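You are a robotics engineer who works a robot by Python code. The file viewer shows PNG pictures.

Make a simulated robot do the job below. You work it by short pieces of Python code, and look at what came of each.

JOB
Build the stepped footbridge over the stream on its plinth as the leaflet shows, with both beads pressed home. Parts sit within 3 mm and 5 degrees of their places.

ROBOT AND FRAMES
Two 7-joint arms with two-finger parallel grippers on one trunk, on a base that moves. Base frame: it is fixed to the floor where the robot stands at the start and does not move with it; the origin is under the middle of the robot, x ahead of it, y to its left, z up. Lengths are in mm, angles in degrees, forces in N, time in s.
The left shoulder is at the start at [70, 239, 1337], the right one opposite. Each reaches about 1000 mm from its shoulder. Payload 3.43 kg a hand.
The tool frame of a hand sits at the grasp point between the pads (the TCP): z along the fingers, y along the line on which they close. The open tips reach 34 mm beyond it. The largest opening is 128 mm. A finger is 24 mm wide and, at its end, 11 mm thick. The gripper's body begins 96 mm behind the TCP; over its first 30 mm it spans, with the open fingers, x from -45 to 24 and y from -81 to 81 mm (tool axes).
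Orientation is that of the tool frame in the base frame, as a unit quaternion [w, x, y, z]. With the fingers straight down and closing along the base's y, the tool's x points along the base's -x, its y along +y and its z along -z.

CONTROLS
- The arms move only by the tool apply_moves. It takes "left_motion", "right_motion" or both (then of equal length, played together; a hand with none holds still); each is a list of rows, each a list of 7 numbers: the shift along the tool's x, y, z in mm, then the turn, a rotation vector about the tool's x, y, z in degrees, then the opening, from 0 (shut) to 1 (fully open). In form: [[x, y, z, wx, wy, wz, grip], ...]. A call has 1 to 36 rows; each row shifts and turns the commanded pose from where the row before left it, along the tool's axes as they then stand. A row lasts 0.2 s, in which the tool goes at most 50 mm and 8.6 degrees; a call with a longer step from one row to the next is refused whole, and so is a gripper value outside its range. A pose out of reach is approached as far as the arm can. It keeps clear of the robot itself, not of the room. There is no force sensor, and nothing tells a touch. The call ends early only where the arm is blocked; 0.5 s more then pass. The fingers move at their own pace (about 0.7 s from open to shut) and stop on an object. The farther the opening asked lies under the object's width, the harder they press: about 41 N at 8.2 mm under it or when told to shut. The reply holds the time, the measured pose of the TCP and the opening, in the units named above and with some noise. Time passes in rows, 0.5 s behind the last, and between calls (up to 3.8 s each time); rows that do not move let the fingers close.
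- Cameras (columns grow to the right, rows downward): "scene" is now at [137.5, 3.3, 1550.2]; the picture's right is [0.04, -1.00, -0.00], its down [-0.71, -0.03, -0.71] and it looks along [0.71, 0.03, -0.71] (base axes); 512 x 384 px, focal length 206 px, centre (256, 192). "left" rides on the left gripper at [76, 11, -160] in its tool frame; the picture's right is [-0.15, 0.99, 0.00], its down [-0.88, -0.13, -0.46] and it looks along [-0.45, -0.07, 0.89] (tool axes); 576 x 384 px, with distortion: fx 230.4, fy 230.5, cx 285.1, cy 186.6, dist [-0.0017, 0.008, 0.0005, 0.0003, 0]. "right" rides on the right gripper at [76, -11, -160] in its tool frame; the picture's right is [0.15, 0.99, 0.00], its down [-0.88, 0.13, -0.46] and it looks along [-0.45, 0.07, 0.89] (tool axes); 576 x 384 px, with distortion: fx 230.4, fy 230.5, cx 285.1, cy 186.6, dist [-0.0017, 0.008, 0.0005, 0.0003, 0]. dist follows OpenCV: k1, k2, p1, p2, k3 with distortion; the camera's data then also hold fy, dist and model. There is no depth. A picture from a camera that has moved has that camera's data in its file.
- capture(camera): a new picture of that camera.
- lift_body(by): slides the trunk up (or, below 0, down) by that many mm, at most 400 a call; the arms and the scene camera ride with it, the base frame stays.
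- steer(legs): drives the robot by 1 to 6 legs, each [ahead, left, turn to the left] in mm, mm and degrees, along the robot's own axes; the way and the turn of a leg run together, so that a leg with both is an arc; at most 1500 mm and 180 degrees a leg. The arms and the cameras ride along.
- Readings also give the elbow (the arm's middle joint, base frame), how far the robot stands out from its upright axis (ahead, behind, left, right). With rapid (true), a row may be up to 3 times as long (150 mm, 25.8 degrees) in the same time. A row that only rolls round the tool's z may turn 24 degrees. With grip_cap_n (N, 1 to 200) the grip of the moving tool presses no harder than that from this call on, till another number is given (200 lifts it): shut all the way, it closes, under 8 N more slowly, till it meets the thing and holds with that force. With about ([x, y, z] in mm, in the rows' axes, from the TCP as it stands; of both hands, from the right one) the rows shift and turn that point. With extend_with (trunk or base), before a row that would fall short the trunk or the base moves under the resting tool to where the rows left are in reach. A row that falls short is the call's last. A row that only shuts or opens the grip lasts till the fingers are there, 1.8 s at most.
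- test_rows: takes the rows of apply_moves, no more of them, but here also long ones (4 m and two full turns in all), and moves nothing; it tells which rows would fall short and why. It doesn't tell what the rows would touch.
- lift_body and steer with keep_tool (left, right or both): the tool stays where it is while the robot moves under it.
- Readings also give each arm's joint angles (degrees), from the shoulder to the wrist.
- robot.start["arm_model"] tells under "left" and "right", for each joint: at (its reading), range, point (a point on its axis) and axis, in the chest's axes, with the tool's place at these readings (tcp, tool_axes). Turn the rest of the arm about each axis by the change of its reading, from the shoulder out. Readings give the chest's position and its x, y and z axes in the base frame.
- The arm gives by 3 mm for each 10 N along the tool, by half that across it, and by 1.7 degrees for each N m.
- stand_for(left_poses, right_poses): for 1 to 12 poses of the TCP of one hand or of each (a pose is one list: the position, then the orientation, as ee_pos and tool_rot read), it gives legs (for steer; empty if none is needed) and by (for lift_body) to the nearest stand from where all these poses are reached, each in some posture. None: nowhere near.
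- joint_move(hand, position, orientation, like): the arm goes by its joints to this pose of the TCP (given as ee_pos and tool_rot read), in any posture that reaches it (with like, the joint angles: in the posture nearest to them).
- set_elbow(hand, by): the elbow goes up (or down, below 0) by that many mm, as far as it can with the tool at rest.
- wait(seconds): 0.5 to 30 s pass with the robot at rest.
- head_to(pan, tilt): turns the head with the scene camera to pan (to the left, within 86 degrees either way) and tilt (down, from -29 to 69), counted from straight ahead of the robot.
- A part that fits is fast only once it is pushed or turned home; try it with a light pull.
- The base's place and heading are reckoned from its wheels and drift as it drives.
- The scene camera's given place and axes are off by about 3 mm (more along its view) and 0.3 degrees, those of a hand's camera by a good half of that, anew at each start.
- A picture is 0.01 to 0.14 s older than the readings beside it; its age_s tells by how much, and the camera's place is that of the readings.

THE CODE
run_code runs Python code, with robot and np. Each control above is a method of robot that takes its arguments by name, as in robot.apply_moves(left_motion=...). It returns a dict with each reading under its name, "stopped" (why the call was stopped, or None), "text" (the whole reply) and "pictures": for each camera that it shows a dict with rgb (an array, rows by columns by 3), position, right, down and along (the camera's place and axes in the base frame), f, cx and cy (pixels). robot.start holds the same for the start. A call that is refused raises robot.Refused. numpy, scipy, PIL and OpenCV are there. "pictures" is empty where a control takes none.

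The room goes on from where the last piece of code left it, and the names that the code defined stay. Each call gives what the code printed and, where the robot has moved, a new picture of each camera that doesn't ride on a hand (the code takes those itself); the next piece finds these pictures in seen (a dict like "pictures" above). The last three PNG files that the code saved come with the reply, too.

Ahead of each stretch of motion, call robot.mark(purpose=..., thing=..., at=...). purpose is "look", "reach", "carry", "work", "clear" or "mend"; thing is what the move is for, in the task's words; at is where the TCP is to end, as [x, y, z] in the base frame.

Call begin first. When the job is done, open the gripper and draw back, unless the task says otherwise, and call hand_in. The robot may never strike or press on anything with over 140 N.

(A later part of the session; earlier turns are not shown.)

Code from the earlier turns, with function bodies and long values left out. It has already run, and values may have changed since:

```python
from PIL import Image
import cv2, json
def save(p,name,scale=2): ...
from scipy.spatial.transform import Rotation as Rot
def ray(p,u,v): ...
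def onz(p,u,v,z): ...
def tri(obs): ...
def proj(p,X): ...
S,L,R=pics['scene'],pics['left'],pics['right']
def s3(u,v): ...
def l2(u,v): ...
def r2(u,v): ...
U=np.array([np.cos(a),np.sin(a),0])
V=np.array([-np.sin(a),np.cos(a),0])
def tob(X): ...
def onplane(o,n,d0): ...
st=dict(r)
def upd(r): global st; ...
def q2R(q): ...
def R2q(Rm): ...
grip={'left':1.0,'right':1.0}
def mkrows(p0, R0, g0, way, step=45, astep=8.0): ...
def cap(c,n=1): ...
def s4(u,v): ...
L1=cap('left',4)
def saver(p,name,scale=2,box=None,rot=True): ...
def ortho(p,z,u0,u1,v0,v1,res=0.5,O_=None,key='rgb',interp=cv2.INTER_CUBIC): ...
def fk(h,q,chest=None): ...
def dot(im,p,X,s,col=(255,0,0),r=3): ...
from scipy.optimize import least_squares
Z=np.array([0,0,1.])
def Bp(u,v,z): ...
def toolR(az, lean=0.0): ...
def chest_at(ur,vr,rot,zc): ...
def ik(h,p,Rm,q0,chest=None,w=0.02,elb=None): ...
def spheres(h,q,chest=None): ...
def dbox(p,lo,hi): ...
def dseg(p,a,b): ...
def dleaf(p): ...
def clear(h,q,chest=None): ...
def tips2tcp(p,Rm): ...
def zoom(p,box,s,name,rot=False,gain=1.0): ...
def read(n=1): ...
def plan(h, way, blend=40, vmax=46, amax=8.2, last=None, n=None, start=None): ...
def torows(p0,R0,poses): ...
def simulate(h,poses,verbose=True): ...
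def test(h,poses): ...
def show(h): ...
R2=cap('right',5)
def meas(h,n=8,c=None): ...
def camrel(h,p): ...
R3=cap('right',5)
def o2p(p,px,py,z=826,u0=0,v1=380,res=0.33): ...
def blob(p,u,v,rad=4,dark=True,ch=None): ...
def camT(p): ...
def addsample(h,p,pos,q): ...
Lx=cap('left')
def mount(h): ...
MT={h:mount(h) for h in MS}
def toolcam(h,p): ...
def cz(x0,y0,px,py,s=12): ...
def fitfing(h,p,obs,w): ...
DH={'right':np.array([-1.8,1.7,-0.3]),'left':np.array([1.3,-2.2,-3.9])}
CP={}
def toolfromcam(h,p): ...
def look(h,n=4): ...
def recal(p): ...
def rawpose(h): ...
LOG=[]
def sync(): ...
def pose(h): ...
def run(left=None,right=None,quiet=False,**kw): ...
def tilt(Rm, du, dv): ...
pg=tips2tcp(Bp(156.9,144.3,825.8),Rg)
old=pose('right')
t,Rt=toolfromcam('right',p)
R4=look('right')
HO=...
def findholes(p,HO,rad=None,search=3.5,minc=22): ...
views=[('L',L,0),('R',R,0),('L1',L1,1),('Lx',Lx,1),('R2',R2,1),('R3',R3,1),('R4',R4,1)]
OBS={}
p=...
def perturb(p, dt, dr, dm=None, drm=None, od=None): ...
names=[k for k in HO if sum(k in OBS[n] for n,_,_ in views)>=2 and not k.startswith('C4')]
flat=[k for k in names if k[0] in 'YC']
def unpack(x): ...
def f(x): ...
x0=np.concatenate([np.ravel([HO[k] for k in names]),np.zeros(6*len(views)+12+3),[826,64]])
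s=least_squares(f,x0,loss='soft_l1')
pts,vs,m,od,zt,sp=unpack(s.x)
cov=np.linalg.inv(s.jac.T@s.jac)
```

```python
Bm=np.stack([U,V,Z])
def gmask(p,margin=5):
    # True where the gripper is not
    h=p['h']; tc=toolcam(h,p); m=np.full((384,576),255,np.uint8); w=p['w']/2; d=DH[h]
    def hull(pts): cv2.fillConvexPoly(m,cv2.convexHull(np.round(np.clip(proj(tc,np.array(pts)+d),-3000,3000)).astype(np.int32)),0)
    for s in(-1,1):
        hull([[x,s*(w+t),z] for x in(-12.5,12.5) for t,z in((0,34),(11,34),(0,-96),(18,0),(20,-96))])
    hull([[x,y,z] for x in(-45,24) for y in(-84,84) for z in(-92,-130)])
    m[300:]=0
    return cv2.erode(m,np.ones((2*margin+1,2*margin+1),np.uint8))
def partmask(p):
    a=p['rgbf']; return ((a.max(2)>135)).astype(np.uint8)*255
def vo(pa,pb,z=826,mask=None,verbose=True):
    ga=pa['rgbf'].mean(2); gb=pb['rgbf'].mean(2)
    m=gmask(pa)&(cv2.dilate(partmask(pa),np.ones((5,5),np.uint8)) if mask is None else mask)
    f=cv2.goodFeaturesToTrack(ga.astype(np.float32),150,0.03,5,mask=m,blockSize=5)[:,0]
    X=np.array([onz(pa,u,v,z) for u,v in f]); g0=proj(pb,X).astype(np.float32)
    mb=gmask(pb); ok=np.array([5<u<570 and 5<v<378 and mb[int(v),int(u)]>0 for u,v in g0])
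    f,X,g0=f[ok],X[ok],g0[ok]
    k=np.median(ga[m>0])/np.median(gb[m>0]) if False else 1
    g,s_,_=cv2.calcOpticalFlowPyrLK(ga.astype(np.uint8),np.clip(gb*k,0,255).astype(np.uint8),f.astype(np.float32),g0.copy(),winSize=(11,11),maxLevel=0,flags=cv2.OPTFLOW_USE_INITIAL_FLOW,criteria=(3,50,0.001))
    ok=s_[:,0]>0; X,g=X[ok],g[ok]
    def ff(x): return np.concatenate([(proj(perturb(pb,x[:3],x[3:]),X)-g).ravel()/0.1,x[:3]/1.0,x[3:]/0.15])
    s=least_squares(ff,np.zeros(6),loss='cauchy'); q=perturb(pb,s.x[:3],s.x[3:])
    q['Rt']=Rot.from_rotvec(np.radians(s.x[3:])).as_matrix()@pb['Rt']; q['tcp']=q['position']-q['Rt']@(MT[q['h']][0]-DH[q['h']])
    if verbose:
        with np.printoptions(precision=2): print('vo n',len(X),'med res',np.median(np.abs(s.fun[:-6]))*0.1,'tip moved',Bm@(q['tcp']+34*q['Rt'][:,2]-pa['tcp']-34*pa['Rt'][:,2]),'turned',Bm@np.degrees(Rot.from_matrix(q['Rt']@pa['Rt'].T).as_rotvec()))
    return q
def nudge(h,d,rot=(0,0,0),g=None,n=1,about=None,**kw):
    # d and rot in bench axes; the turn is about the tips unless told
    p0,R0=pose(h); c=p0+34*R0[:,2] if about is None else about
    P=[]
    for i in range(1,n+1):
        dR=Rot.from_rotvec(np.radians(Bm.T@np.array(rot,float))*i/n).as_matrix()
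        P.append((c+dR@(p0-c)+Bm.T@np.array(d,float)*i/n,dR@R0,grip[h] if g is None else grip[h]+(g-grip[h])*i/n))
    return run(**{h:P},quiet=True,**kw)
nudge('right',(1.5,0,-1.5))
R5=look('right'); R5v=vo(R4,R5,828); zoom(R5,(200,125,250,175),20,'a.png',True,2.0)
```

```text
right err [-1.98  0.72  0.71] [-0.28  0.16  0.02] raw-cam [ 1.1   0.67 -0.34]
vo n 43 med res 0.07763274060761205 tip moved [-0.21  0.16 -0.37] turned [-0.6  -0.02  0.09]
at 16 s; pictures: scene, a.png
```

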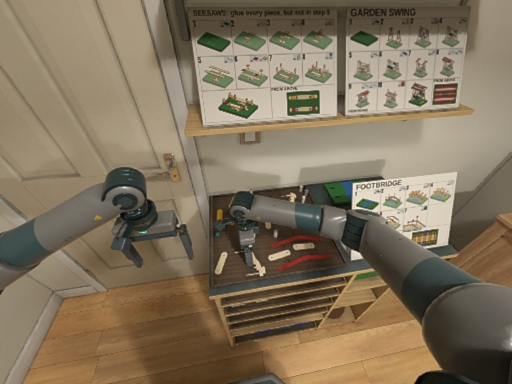

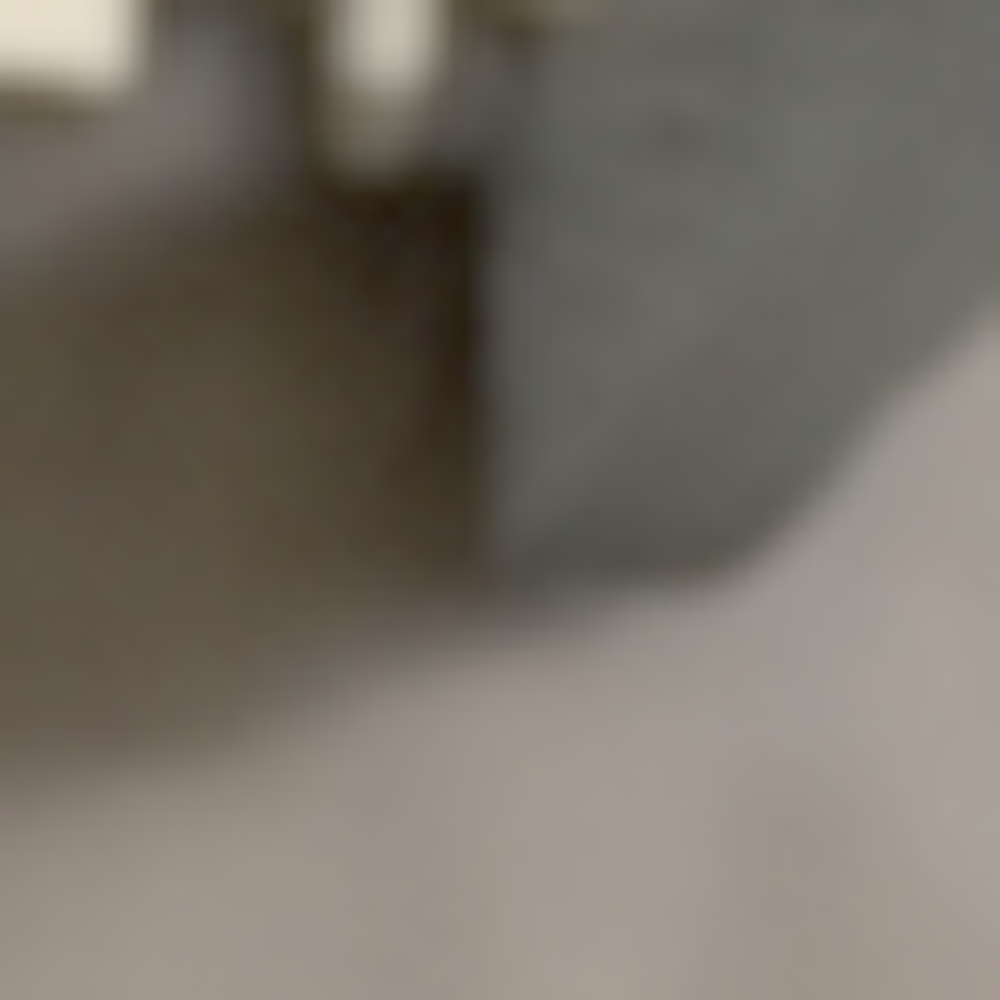

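```python
nudge('right',(-3,0,6.2),n=2)
R6=look('right'); R6v=vo(R4,R6,828); zoom(R6,(190,80,400,220),6,'a.png',True,1.5); zoom(R6,(200,125,250,175),20,'b.png',True,2.0)
```

```text
right err [ 0.45 -0.5  -5.74] [ 0.7  -0.21 -0.03] raw-cam [1.72 0.53 0.3 ]
vo n 45 med res 0.12733887831512902 tip moved [-1.42  0.11  0.15] turned [0.31 0.14 0.17]
at 17 s; pictures: scene, a.png, b.png
```

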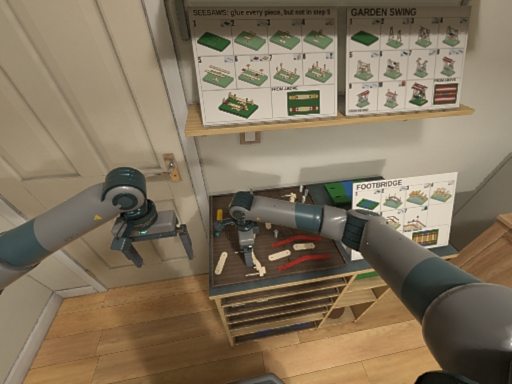

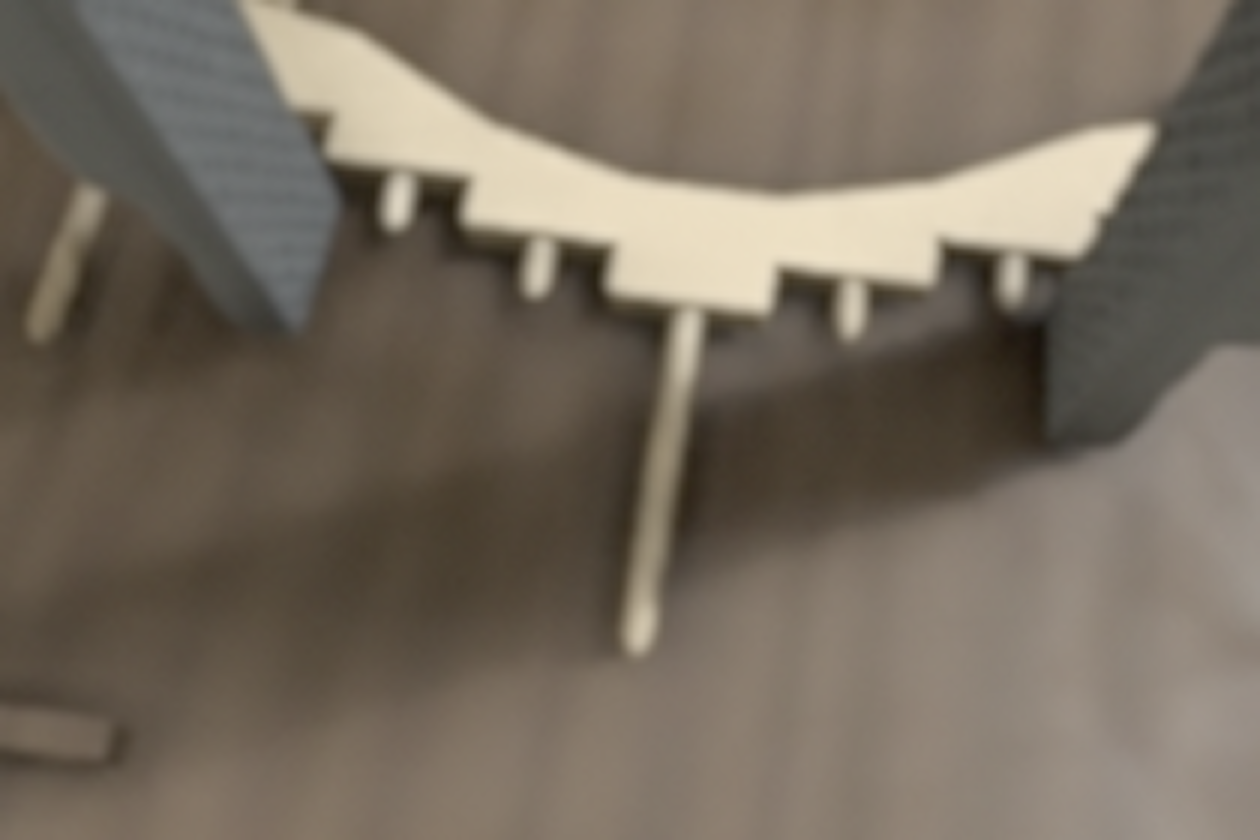

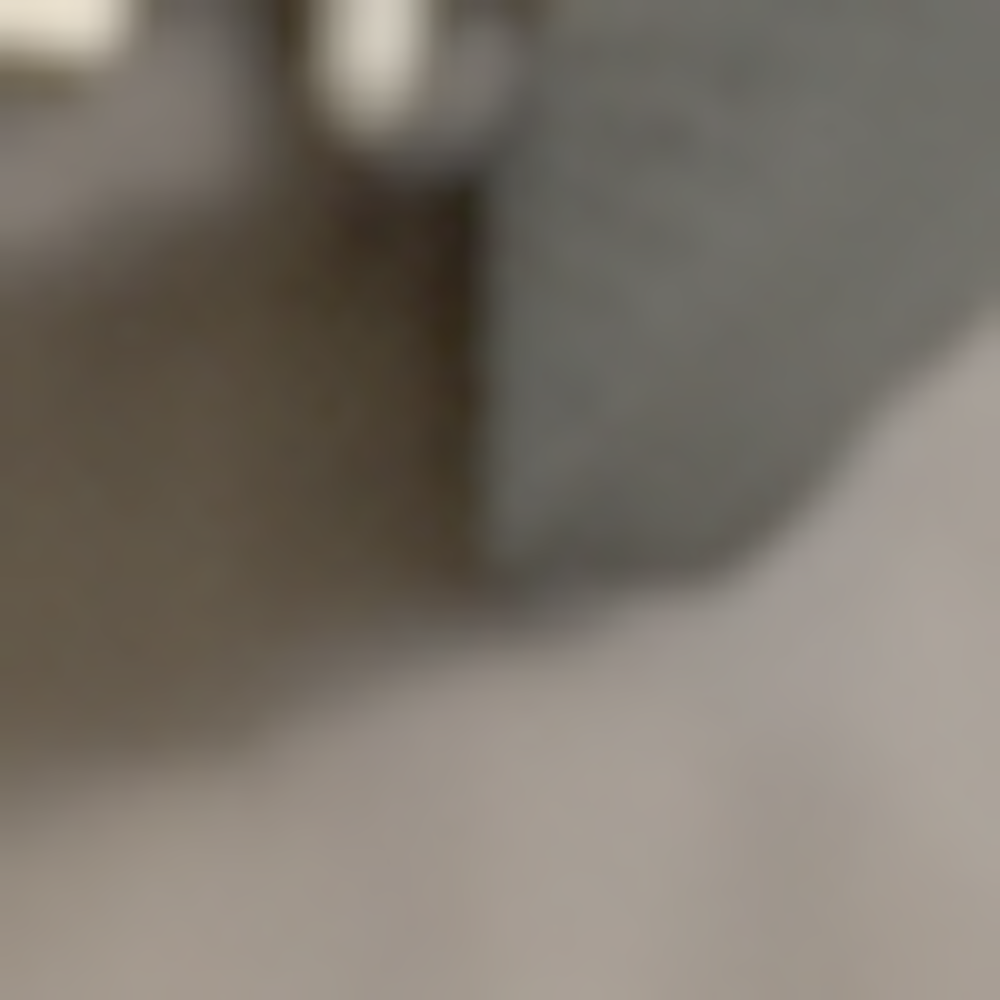

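```python
DH={'right':np.array([-3.4,1.9,3.7]),'left':np.array([-0.3,-2.4,0.1])}
p0,R0=pose('right')
p1=p0+1.6*V+0.4*Z
run(right=[(p1,R0,108/128),(p1,R0,0.7)],grip_cap_n=22)
R7=look('right'); zoom(R7,(190,80,400,220),6,'a.png',True,1.5)
```

```text
right err [ 1.64 -0.44  1.88] [ 0.24 -0.08 -0.05] raw-cam [ 0.51 -0.38 -1.48]
right tcp [152.2 144.5 865.4] tips [153.5 145.8 831.4] w 98.8 q [  56.   19.  -77.   91. -125.   92.  -21.] elbow [ 445.  -25. 1112.] {'shelf': (174, 'wrist'), 'leaf': (145, 'fore'), 'wall': (262, 'body'), 'bench': (117, 'body')}
at 18 s; pictures: scene, a.png
```

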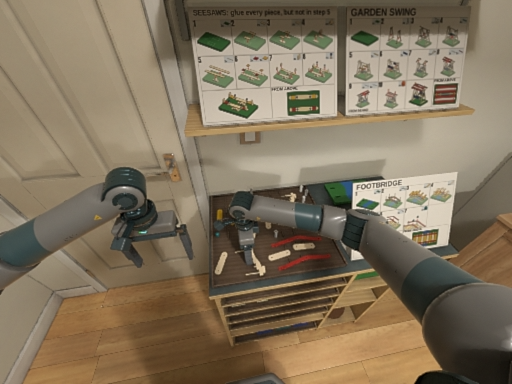

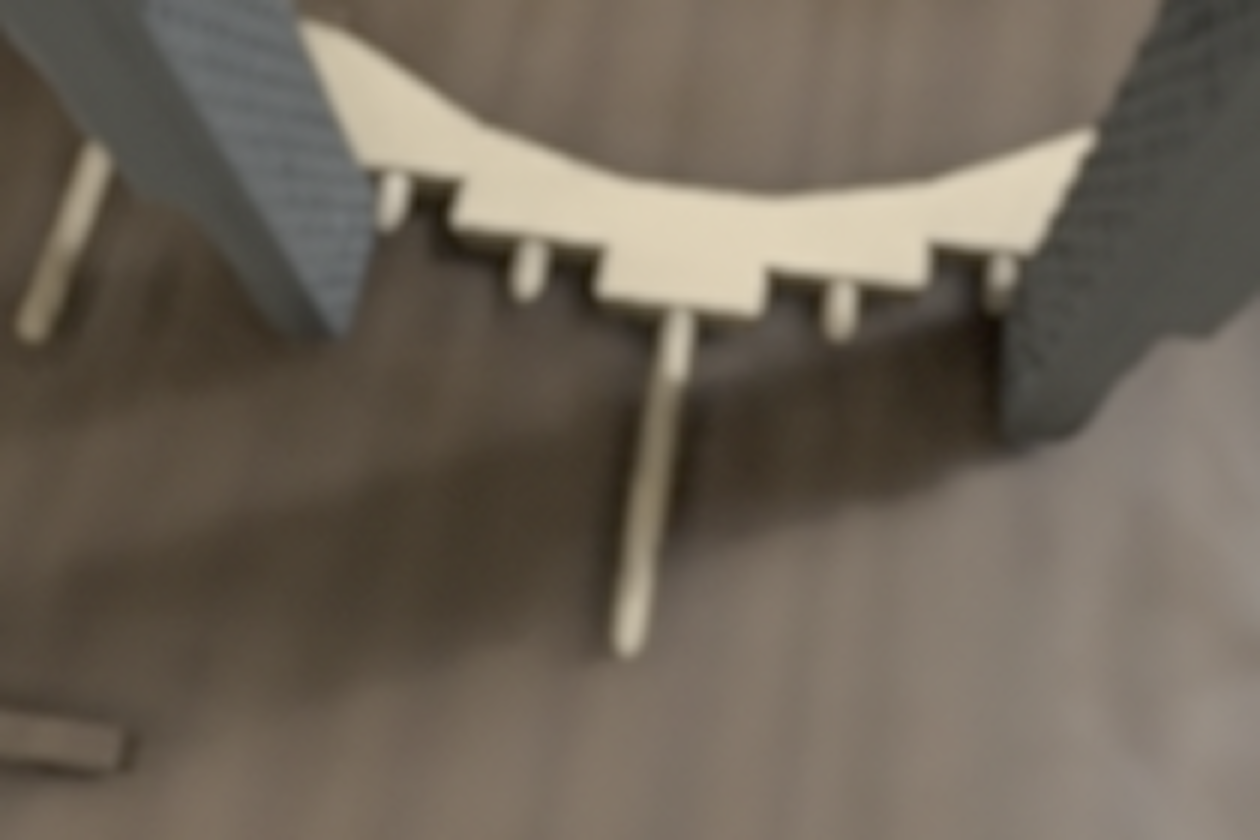

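```python
CMD={}; MEAS={}
def blendpose(a,b,k):
    return a[0]+k*(b[0]-a[0]), Rot.from_rotvec(k*Rot.from_matrix(b[1]@a[1].T).as_rotvec()).as_matrix()@a[1]
def sync():
    for h in('left','right'):
        p=robot.capture(camera=h)['pictures'][h]
        addsample(h,p,st[h+'_ee_pos'],st[h+'_tool_rot'])
        CP[h]=toolfromcam(h,p); LOG.append((h,st['time_s'],CP[h],rawpose(h)))
        MEAS[h]=blendpose(rawpose(h),CP[h],0.35)
def pose(h): return CMD[h]
def resync():
    sync()
    for h in MEAS: CMD[h]=MEAS[h]
def run(left=None,right=None,quiet=False,K=None,**kw):
    hs={h:P for h,P in(('left',left),('right',right)) if P}
    n=max(len(P) for P in hs.values())
    rows={h:torows(*pose(h),P+[P[-1]]*(n-len(P))) for h,P in hs.items()}
    bad=False
    for i in range(0,n,36):
        r=upd(robot.apply_moves(**{h+'_motion':rw[i:i+36] for h,rw in rows.items()},**kw))
        for h,rw in rows.items(): grip[h]=rw[i:i+36][-1][6]
        if r['stopped'] or 'short' in r['text']: print(r['text']); bad=True; break
    sync()
    for h,P in hs.items():
        p,Rm=MEAS[h]
        k=K if K is not None else (0.6 if np.linalg.norm(P[-1][0]-CMD[h][0])>60 else 0.0)
        CMD[h]=blendpose(P[-1][:2],MEAS[h],1.0 if bad else k)
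        with np.printoptions(precision=2): print(h,'err',tob(p)-tob(P[-1][0]),Bm@np.degrees(Rot.from_matrix(Rm@P[-1][1].T).as_rotvec()),'w',st[h+'_width'],'t',st['time_s'])
        if not quiet: show(h)
    return r
def look(h,n=4):
    p=cap(h,n); p['tcp'],p['Rt']=MEAS[h]; p['h']=h;p['w']=st[h+'_width']; p['cmd']=CMD[h]; p['t']=st['time_s']
    return recal(p)
resync()
robot.mark(purpose="carry",thing="first arch, to the left hand",at=list(Bp(130,60,1000)))
p0,R0=pose('right')
run(right=plan('right',[(p0+45*Z,R0,None)]),K=0.6)
R8=look('right'); zoom(R8,(130,60,450,240),4,'a.png',True,1.3)
```

```text
right err [ 0.85  0.54 -0.05] [ 0.02 -0.04  0.01] w 98.8 t 19.5
right tcp [153.  144.5 909.4] tips [154.4 145.9 875.4] w 98.8 q [  59.   19.  -75.   94. -122.   97.  -19.] elbow [ 450.  -14. 1133.] {'shelf': (147, 'wrist'), 'leaf': (144, 'fore'), 'wall': (262, 'body'), 'bench': (162, 'body')}
at 19 s; pictures: scene, a.png
```

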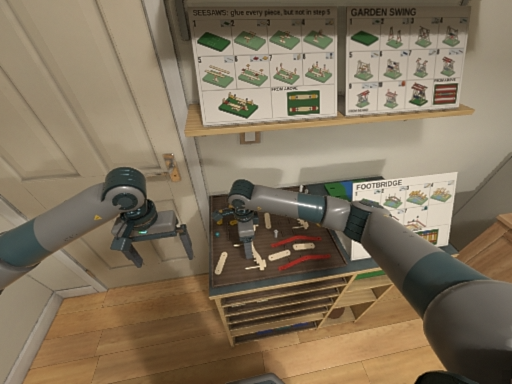

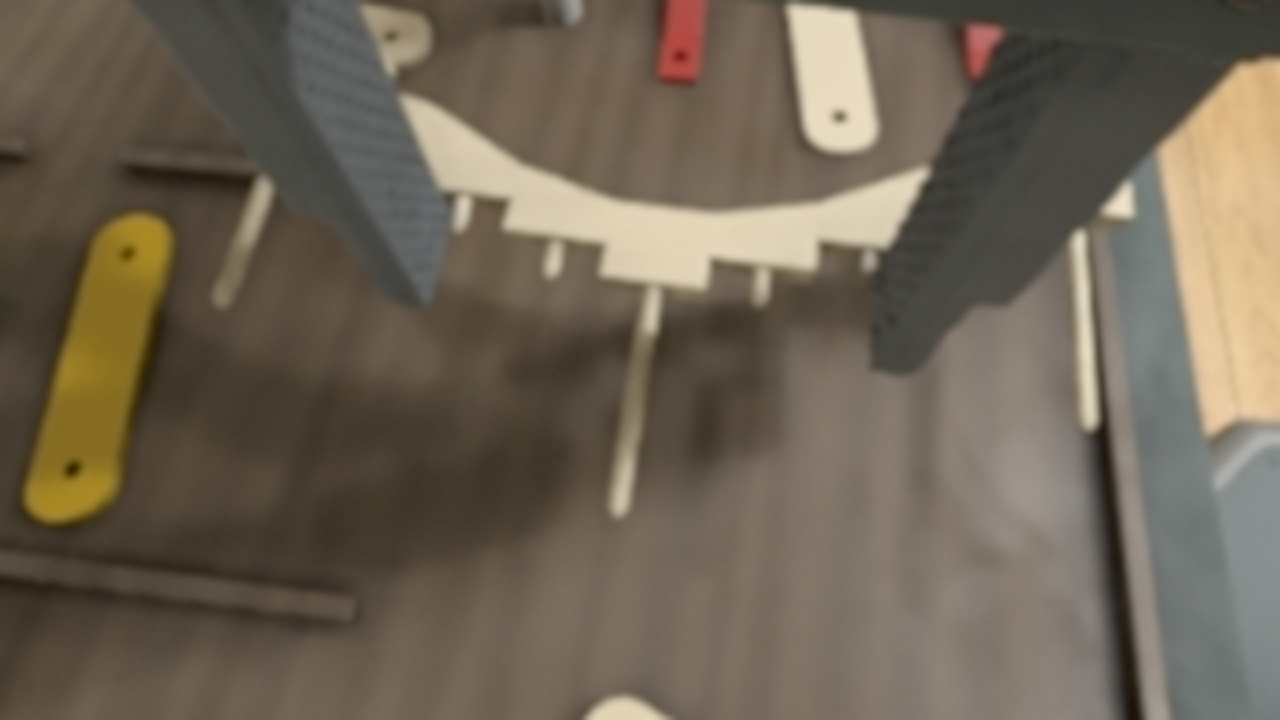

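```python
def zpx(box,s,px,py,rot=True):
    W=(box[2]-box[0])*s;H=(box[3]-box[1])*s
    if rot: px,py=W-px,H-py
    return (box[0]+px/s-.5,box[1]+py/s-.5)
def intool(p):
    q=dict(p); Rt=p['Rt']; q.update(position=Rt.T@(p['position']-p['tcp']),right=Rt.T@p['right'],down=Rt.T@p['down'],along=Rt.T@p['along']); return q
bx=(130,60,450,240)
T8=intool(R8)
for n,uv,zz in[('postM tip',(620,519),30),('postM base',(654,286),30),('mid c1',(598,275),26),('mid c2',(708,290),26),('postL tip',(220,308),30),('postR tip',(1090,432),30),('pegL',(461,215),30),('peg-1',(553,258),30),('peg+1',(762,287),30)]:
    print(n,onz(T8,*zpx(bx,4,*uv),zz))
RR=toolR(180,45); cA=Bp(110,60,1000)
pR=tips2tcp(cA,RR)
RL=toolR(0,45); pL=tips2tcp(cA+75*RR[:,0],RL)
PR=plan('right',[(pR,RR,None)]); PL=plan('left',[(pL,RL,30/128)])
n=max(len(PR),len(PL)); PR=plan('right',[(pR,RR,None)],n=n); PL=plan('left',[(pL,RL,30/128)],n=n)
simulate('right',PR); simulate('left',PL)
print(robot.test_rows(left_motion=torows(*pose('left'),PL),right_motion=torows(*pose('right'),PR))['text'])
print([round(float(np.linalg.norm(a[0]-b[0]))) for a,b in zip(PL,PR)])
```

```text
postM tip [51.4 -0.8 30. ]
postM base [ 0.2 -0.1 30. ]
mid c1 [ 1.  12.5 26. ]
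mid c2 [  1.  -12.3  26. ]
postL tip [19.7 95.4 30. ]
postR tip [ 19.6 -95.8  30. ]
pegL [-11.   47.6  30. ]
peg-1 [-3.3 24.  30. ]
peg+1 [ -3.1 -24.3  30. ]
right 15 rows; end q [  44.   37.  -52.  118. -100.   69.  -27.] elbow [ 575. -115. 1096.] {'shelf': (146, 'wrist', 0), 'leaf': (141, 'fore', 1), 'wall': (264, 'body', 0), 'bench': (166, 'body', 0)}
left 15 rows; end q [ 42.  36. -40. 122. -97.  80. -25.] elbow [-379. -111. 1087.] {'shelf': (142, 'body', 8), 'leaf': (548, 'body', 2), 'wall': (331, 'body', 9), 'bench': (296, 'body', 14)}
every row is in reach
[290, 278, 263, 249, 235, 220, 206, 192, 178, 164, 150, 136, 125, 118, 114]
at 19 s; pictures: scene
```

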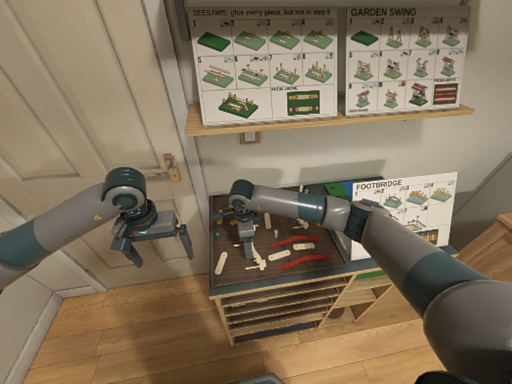

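```python
pL=tips2tcp(cA+72*RR[:,0]-3.5*RR[:,2],RL)
PL=plan('left',[(pL,RL,26/128)],n=n)
run(left=PL,right=PR)
L9=look('left',6); R9=look('right',6); saver(L9,'a.png',2); saver(R9,'b.png',2)
```

```text
left err [-0.09  0.62  2.57] [-0.06  0.13  0.27] w 26.2 t 24.1
left tcp [  37.5   60.4 1079. ] tips [  61.5   60.4 1054.9] w 26.2 q [ 50.  42. -52. 122. -94.  70. -23.] elbow [-407.  -98. 1135.] {'shelf': (160, 'body'), 'leaf': (576, 'body'), 'wall': (341, 'body'), 'bench': (297, 'body')}
right err [ 1.44  0.17 -0.85] [-0.15  0.4   0.14] w 98.8 t 24.1
right tcp [ 134.9   60.1 1023.5] tips [110.8  60.  999.6] w 98.8 q [  43.   38.  -52.  118. -100.   69.  -28.] elbow [ 579. -120. 1098.] {'shelf': (183, 'body'), 'leaf': (179, 'fore'), 'wall': (341, 'body'), 'bench': (210, 'fore')}
at 24 s; pictures: scene, a.png, b.png
```

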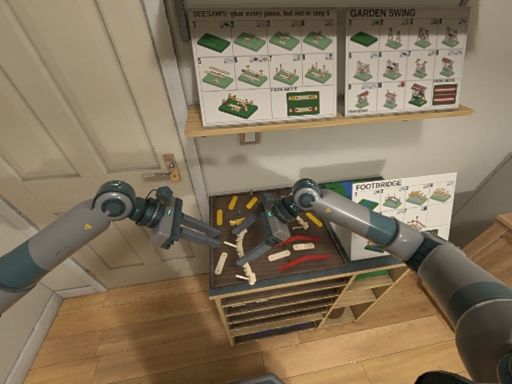

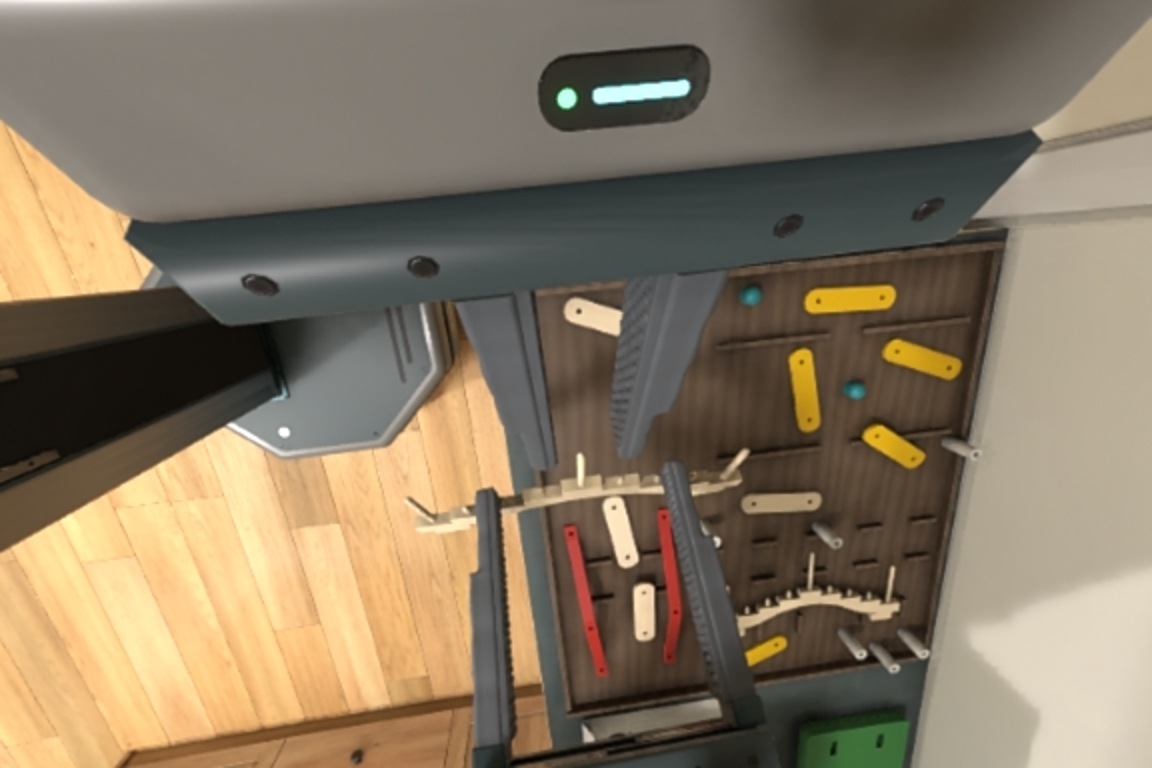

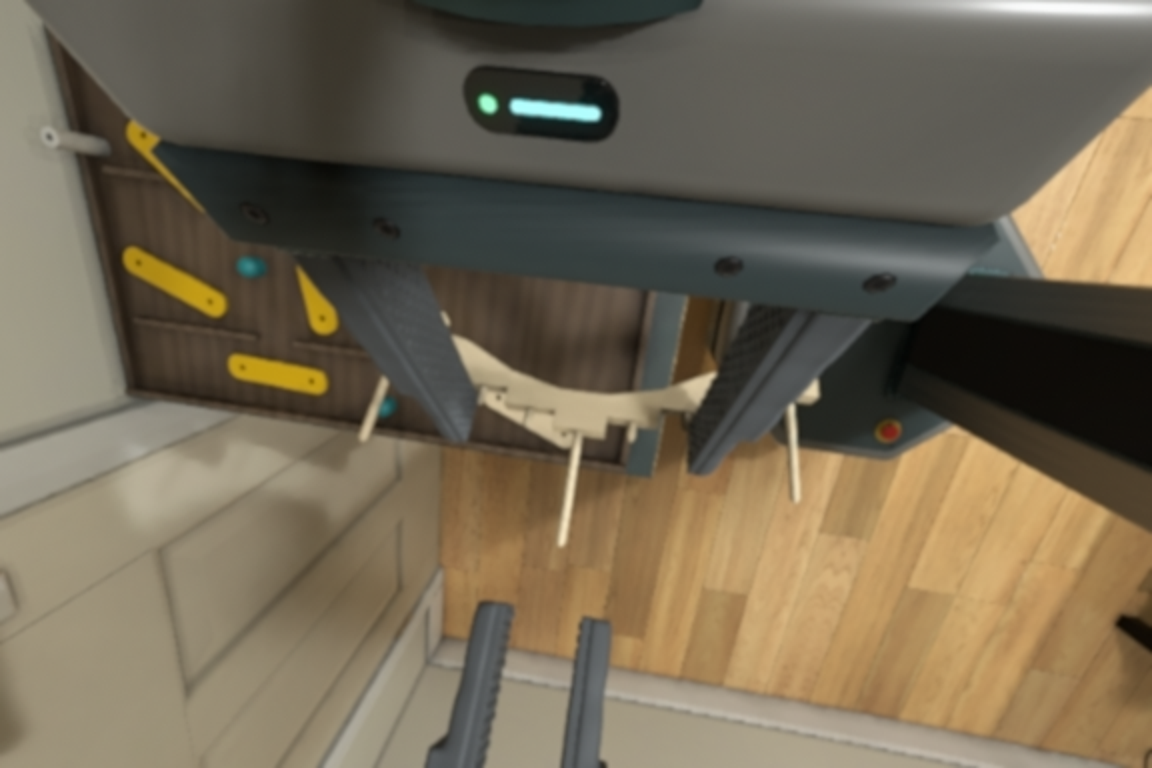

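```python
bl=(195,120,385,180); br=(160,100,410,200)
zoom(L9,bl,8,'a.png',True,1.0); zoom(R9,br,6,'b.png',True,1.0)
Image.fromarray(ortho(L9,825.7,0,680,0,540,0.5)).save('c.png')
```

```text
at 24 s; pictures: a.png, b.png, c.png
```

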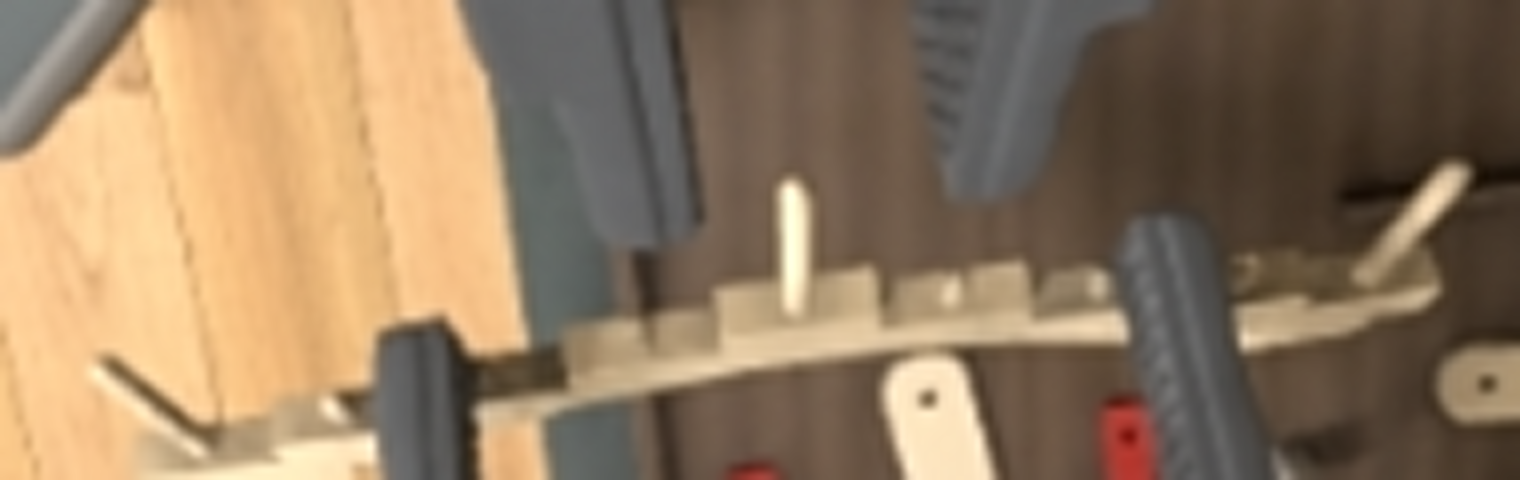

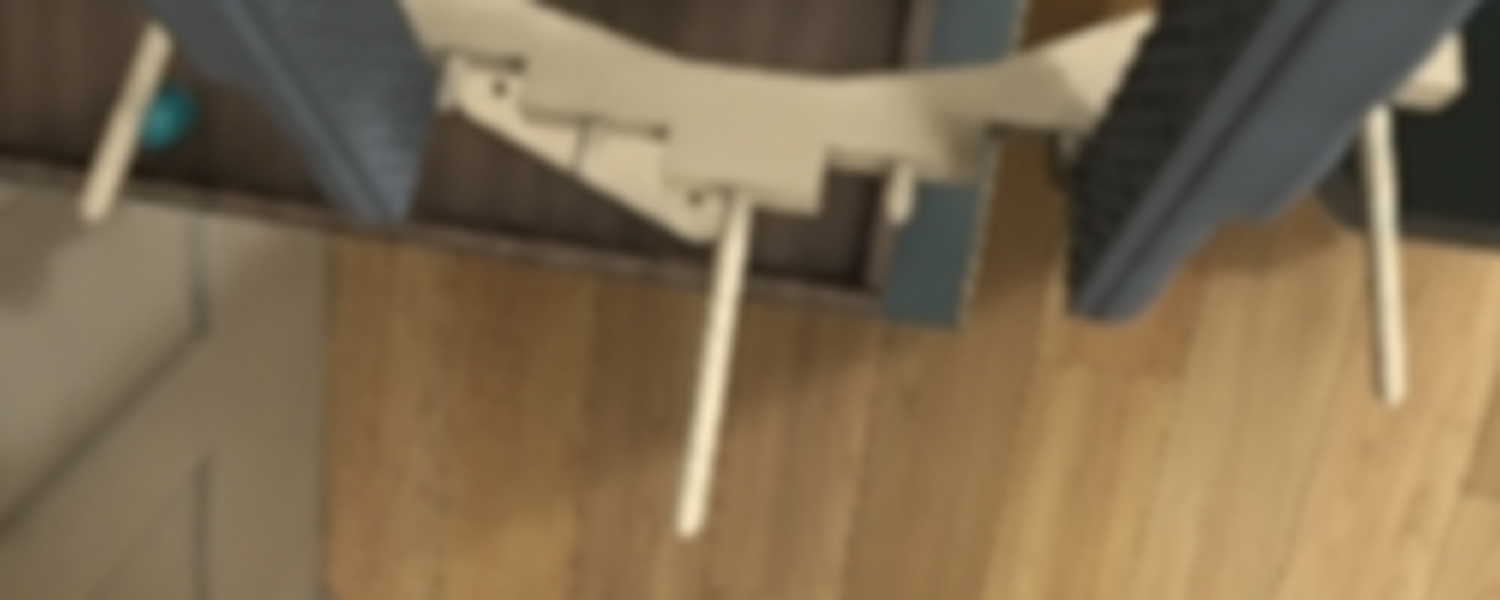

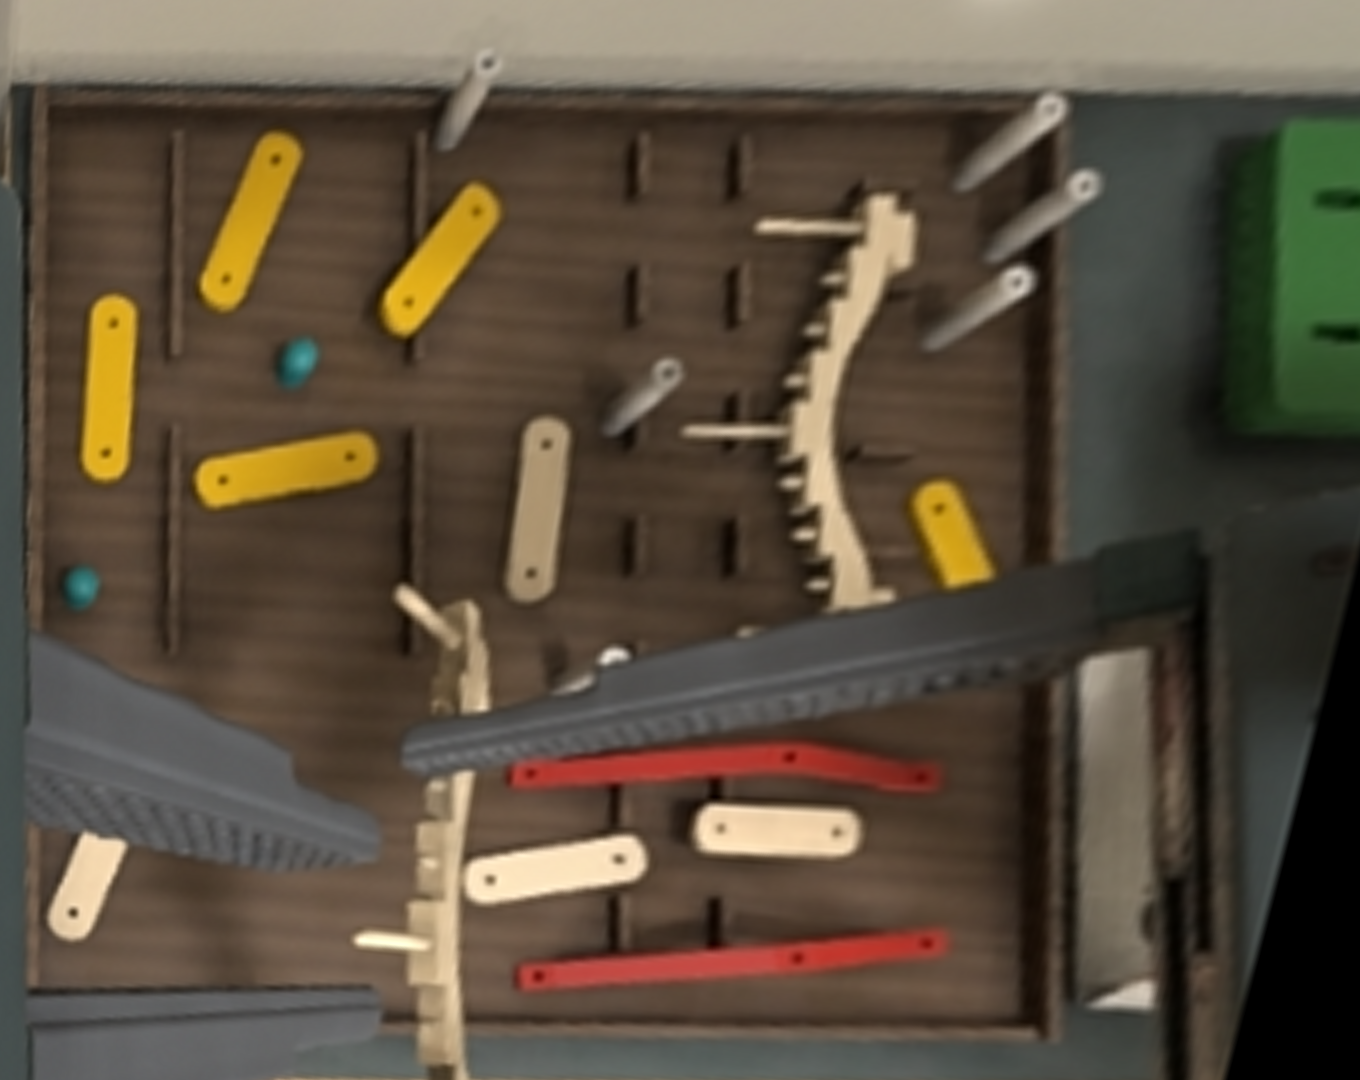

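```python
def inT(h,X,p=None):
    t,Rt=(p['tcp'],p['Rt']) if p else MEAS[h]; return Rt.T@(X-t)
pts={}
for n,a_,b_ in[('tipM',(792,186),(688,533)),('baseM',(796,308),(741,197)),('tipFar',(1459,172),(93,217)),('tipNear',(103,367),(1394,402)),('baseNear',(212,448),(1378,103)),('c1',(877,302),(668,176)),('c2',(721,327),(823,194))]:
    X,e=tri([(L9,)+zpx(bl,8,*a_),(R9,)+zpx(br,6,*b_)]); pts[n]=X; print(n,inT('left',X),inT('right',X),e)
```

```text
tipM [-1.4  1.4 58.7] [50.6 -0.7 31. ] [0.4, 0.4]
baseM [  0.3   1.3 107.4] [ 1.9 -0.5 29.1] [0.2, 0.2]
tipFar [ -0.8 -95.   90.8] [18.8 95.8 30.4] [0.3, 0.3]
tipNear [-0.6 96.8 90.2] [ 18.8 -96.   30. ] [0.3, 0.3]
baseNear [  1.1  95.8 136.6] [-27.5 -94.8  28.1] [0.6, 0.6]
c1 [  0.7 -10.5 109.1] [ 0.3 11.3 28.7] [0.2, 0.2]
c2 [  1.   13.1 109.4] [ -0.1 -12.2  28.4] [0.2, 0.2]
at 24 s; pictures: none, as the robot has not moved
```

```python
robot.mark(purpose="reach",thing="first arch, by its middle post",at=list(CMD['left'][0]+69*CMD['left'][1][:,2]))
p0,R0=CMD['left']
R1_=R0@Rot.from_rotvec(np.radians([0.1,1.5,0])).as_matrix()
tip=p0+R0@np.array([0.0,1.2,103.2])
p1=tip-34*R1_[:,2]
P=plan('left',[(p1,R1_,16/128)],last=6)
run(left=P,K=0)
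L10=look('left',4); R10=look('right',4); zoom(L10,(170,110,410,230),6,'a.png',True); zoom(R10,(160,60,410,200),6,'b.png',True)
```

```text
left err [ 0.1  -1.53 -0.21] [-0.05  0.03 -0.26] w 15.8 t 25.9
left tcp [  85.7   59.2 1029.3] tips [ 110.3   59.3 1005.9] w 15.8 q [  46.   36.  -56.  119. -102.   66.  -24.] elbow [-372.  -95. 1099.] {'shelf': (182, 'body'), 'leaf': (525, 'body'), 'wall': (343, 'body'), 'bench': (240, 'body')}
at 26 s; pictures: scene, a.png, b.png
```

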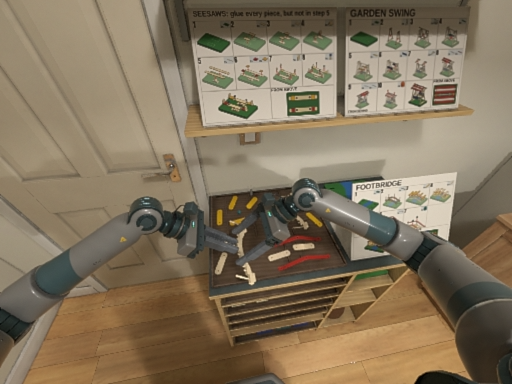

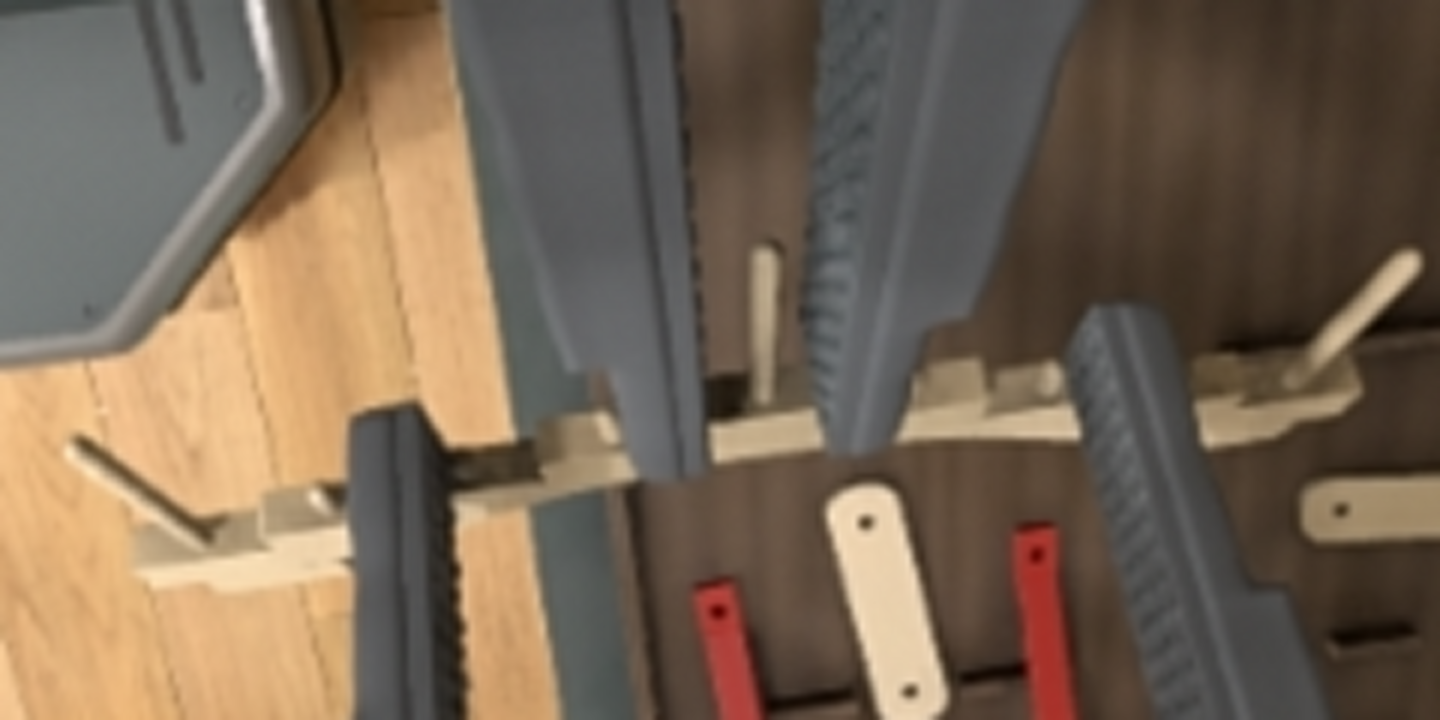

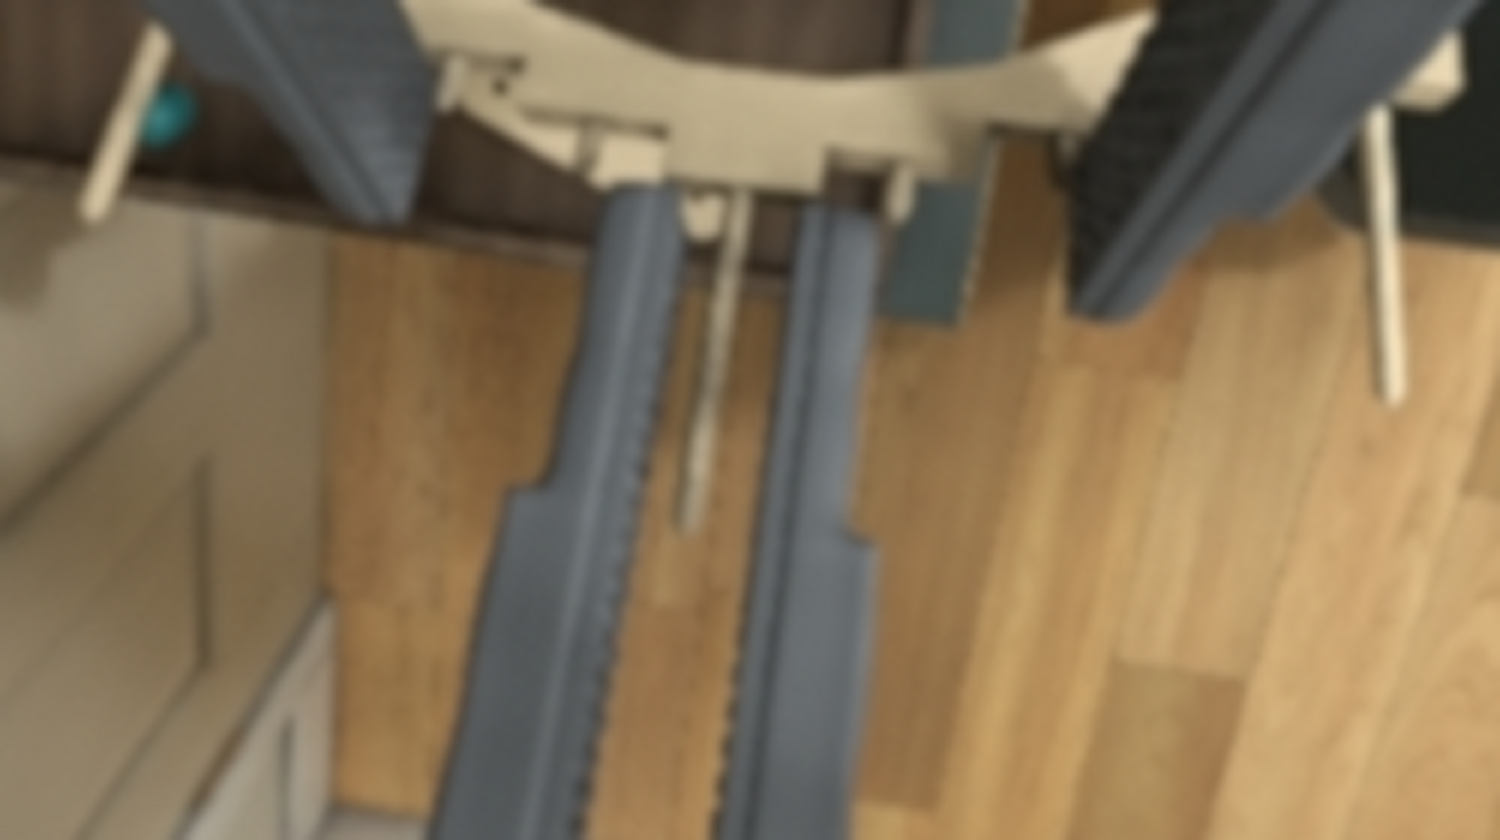

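```python
def setgrip(h,g,cap=None):
    p0,R0=CMD[h]; kw={} if cap is None else dict(grip_cap_n=cap)
    return run(**{h:[(p0,R0,g)]},quiet=True,K=0,**kw)
setgrip('left',0.0,32)
L11=look('left',4); R11=look('right',4); zoom(L11,(170,110,410,230),6,'a.png',True); zoom(R11,(160,60,410,200),6,'b.png',True)
```

```text
left err [ 0.04 -0.74 -0.28] [ 0.01  0.09 -0.11] w 2.7 t 26.9
at 27 s; pictures: scene, a.png, b.png
```

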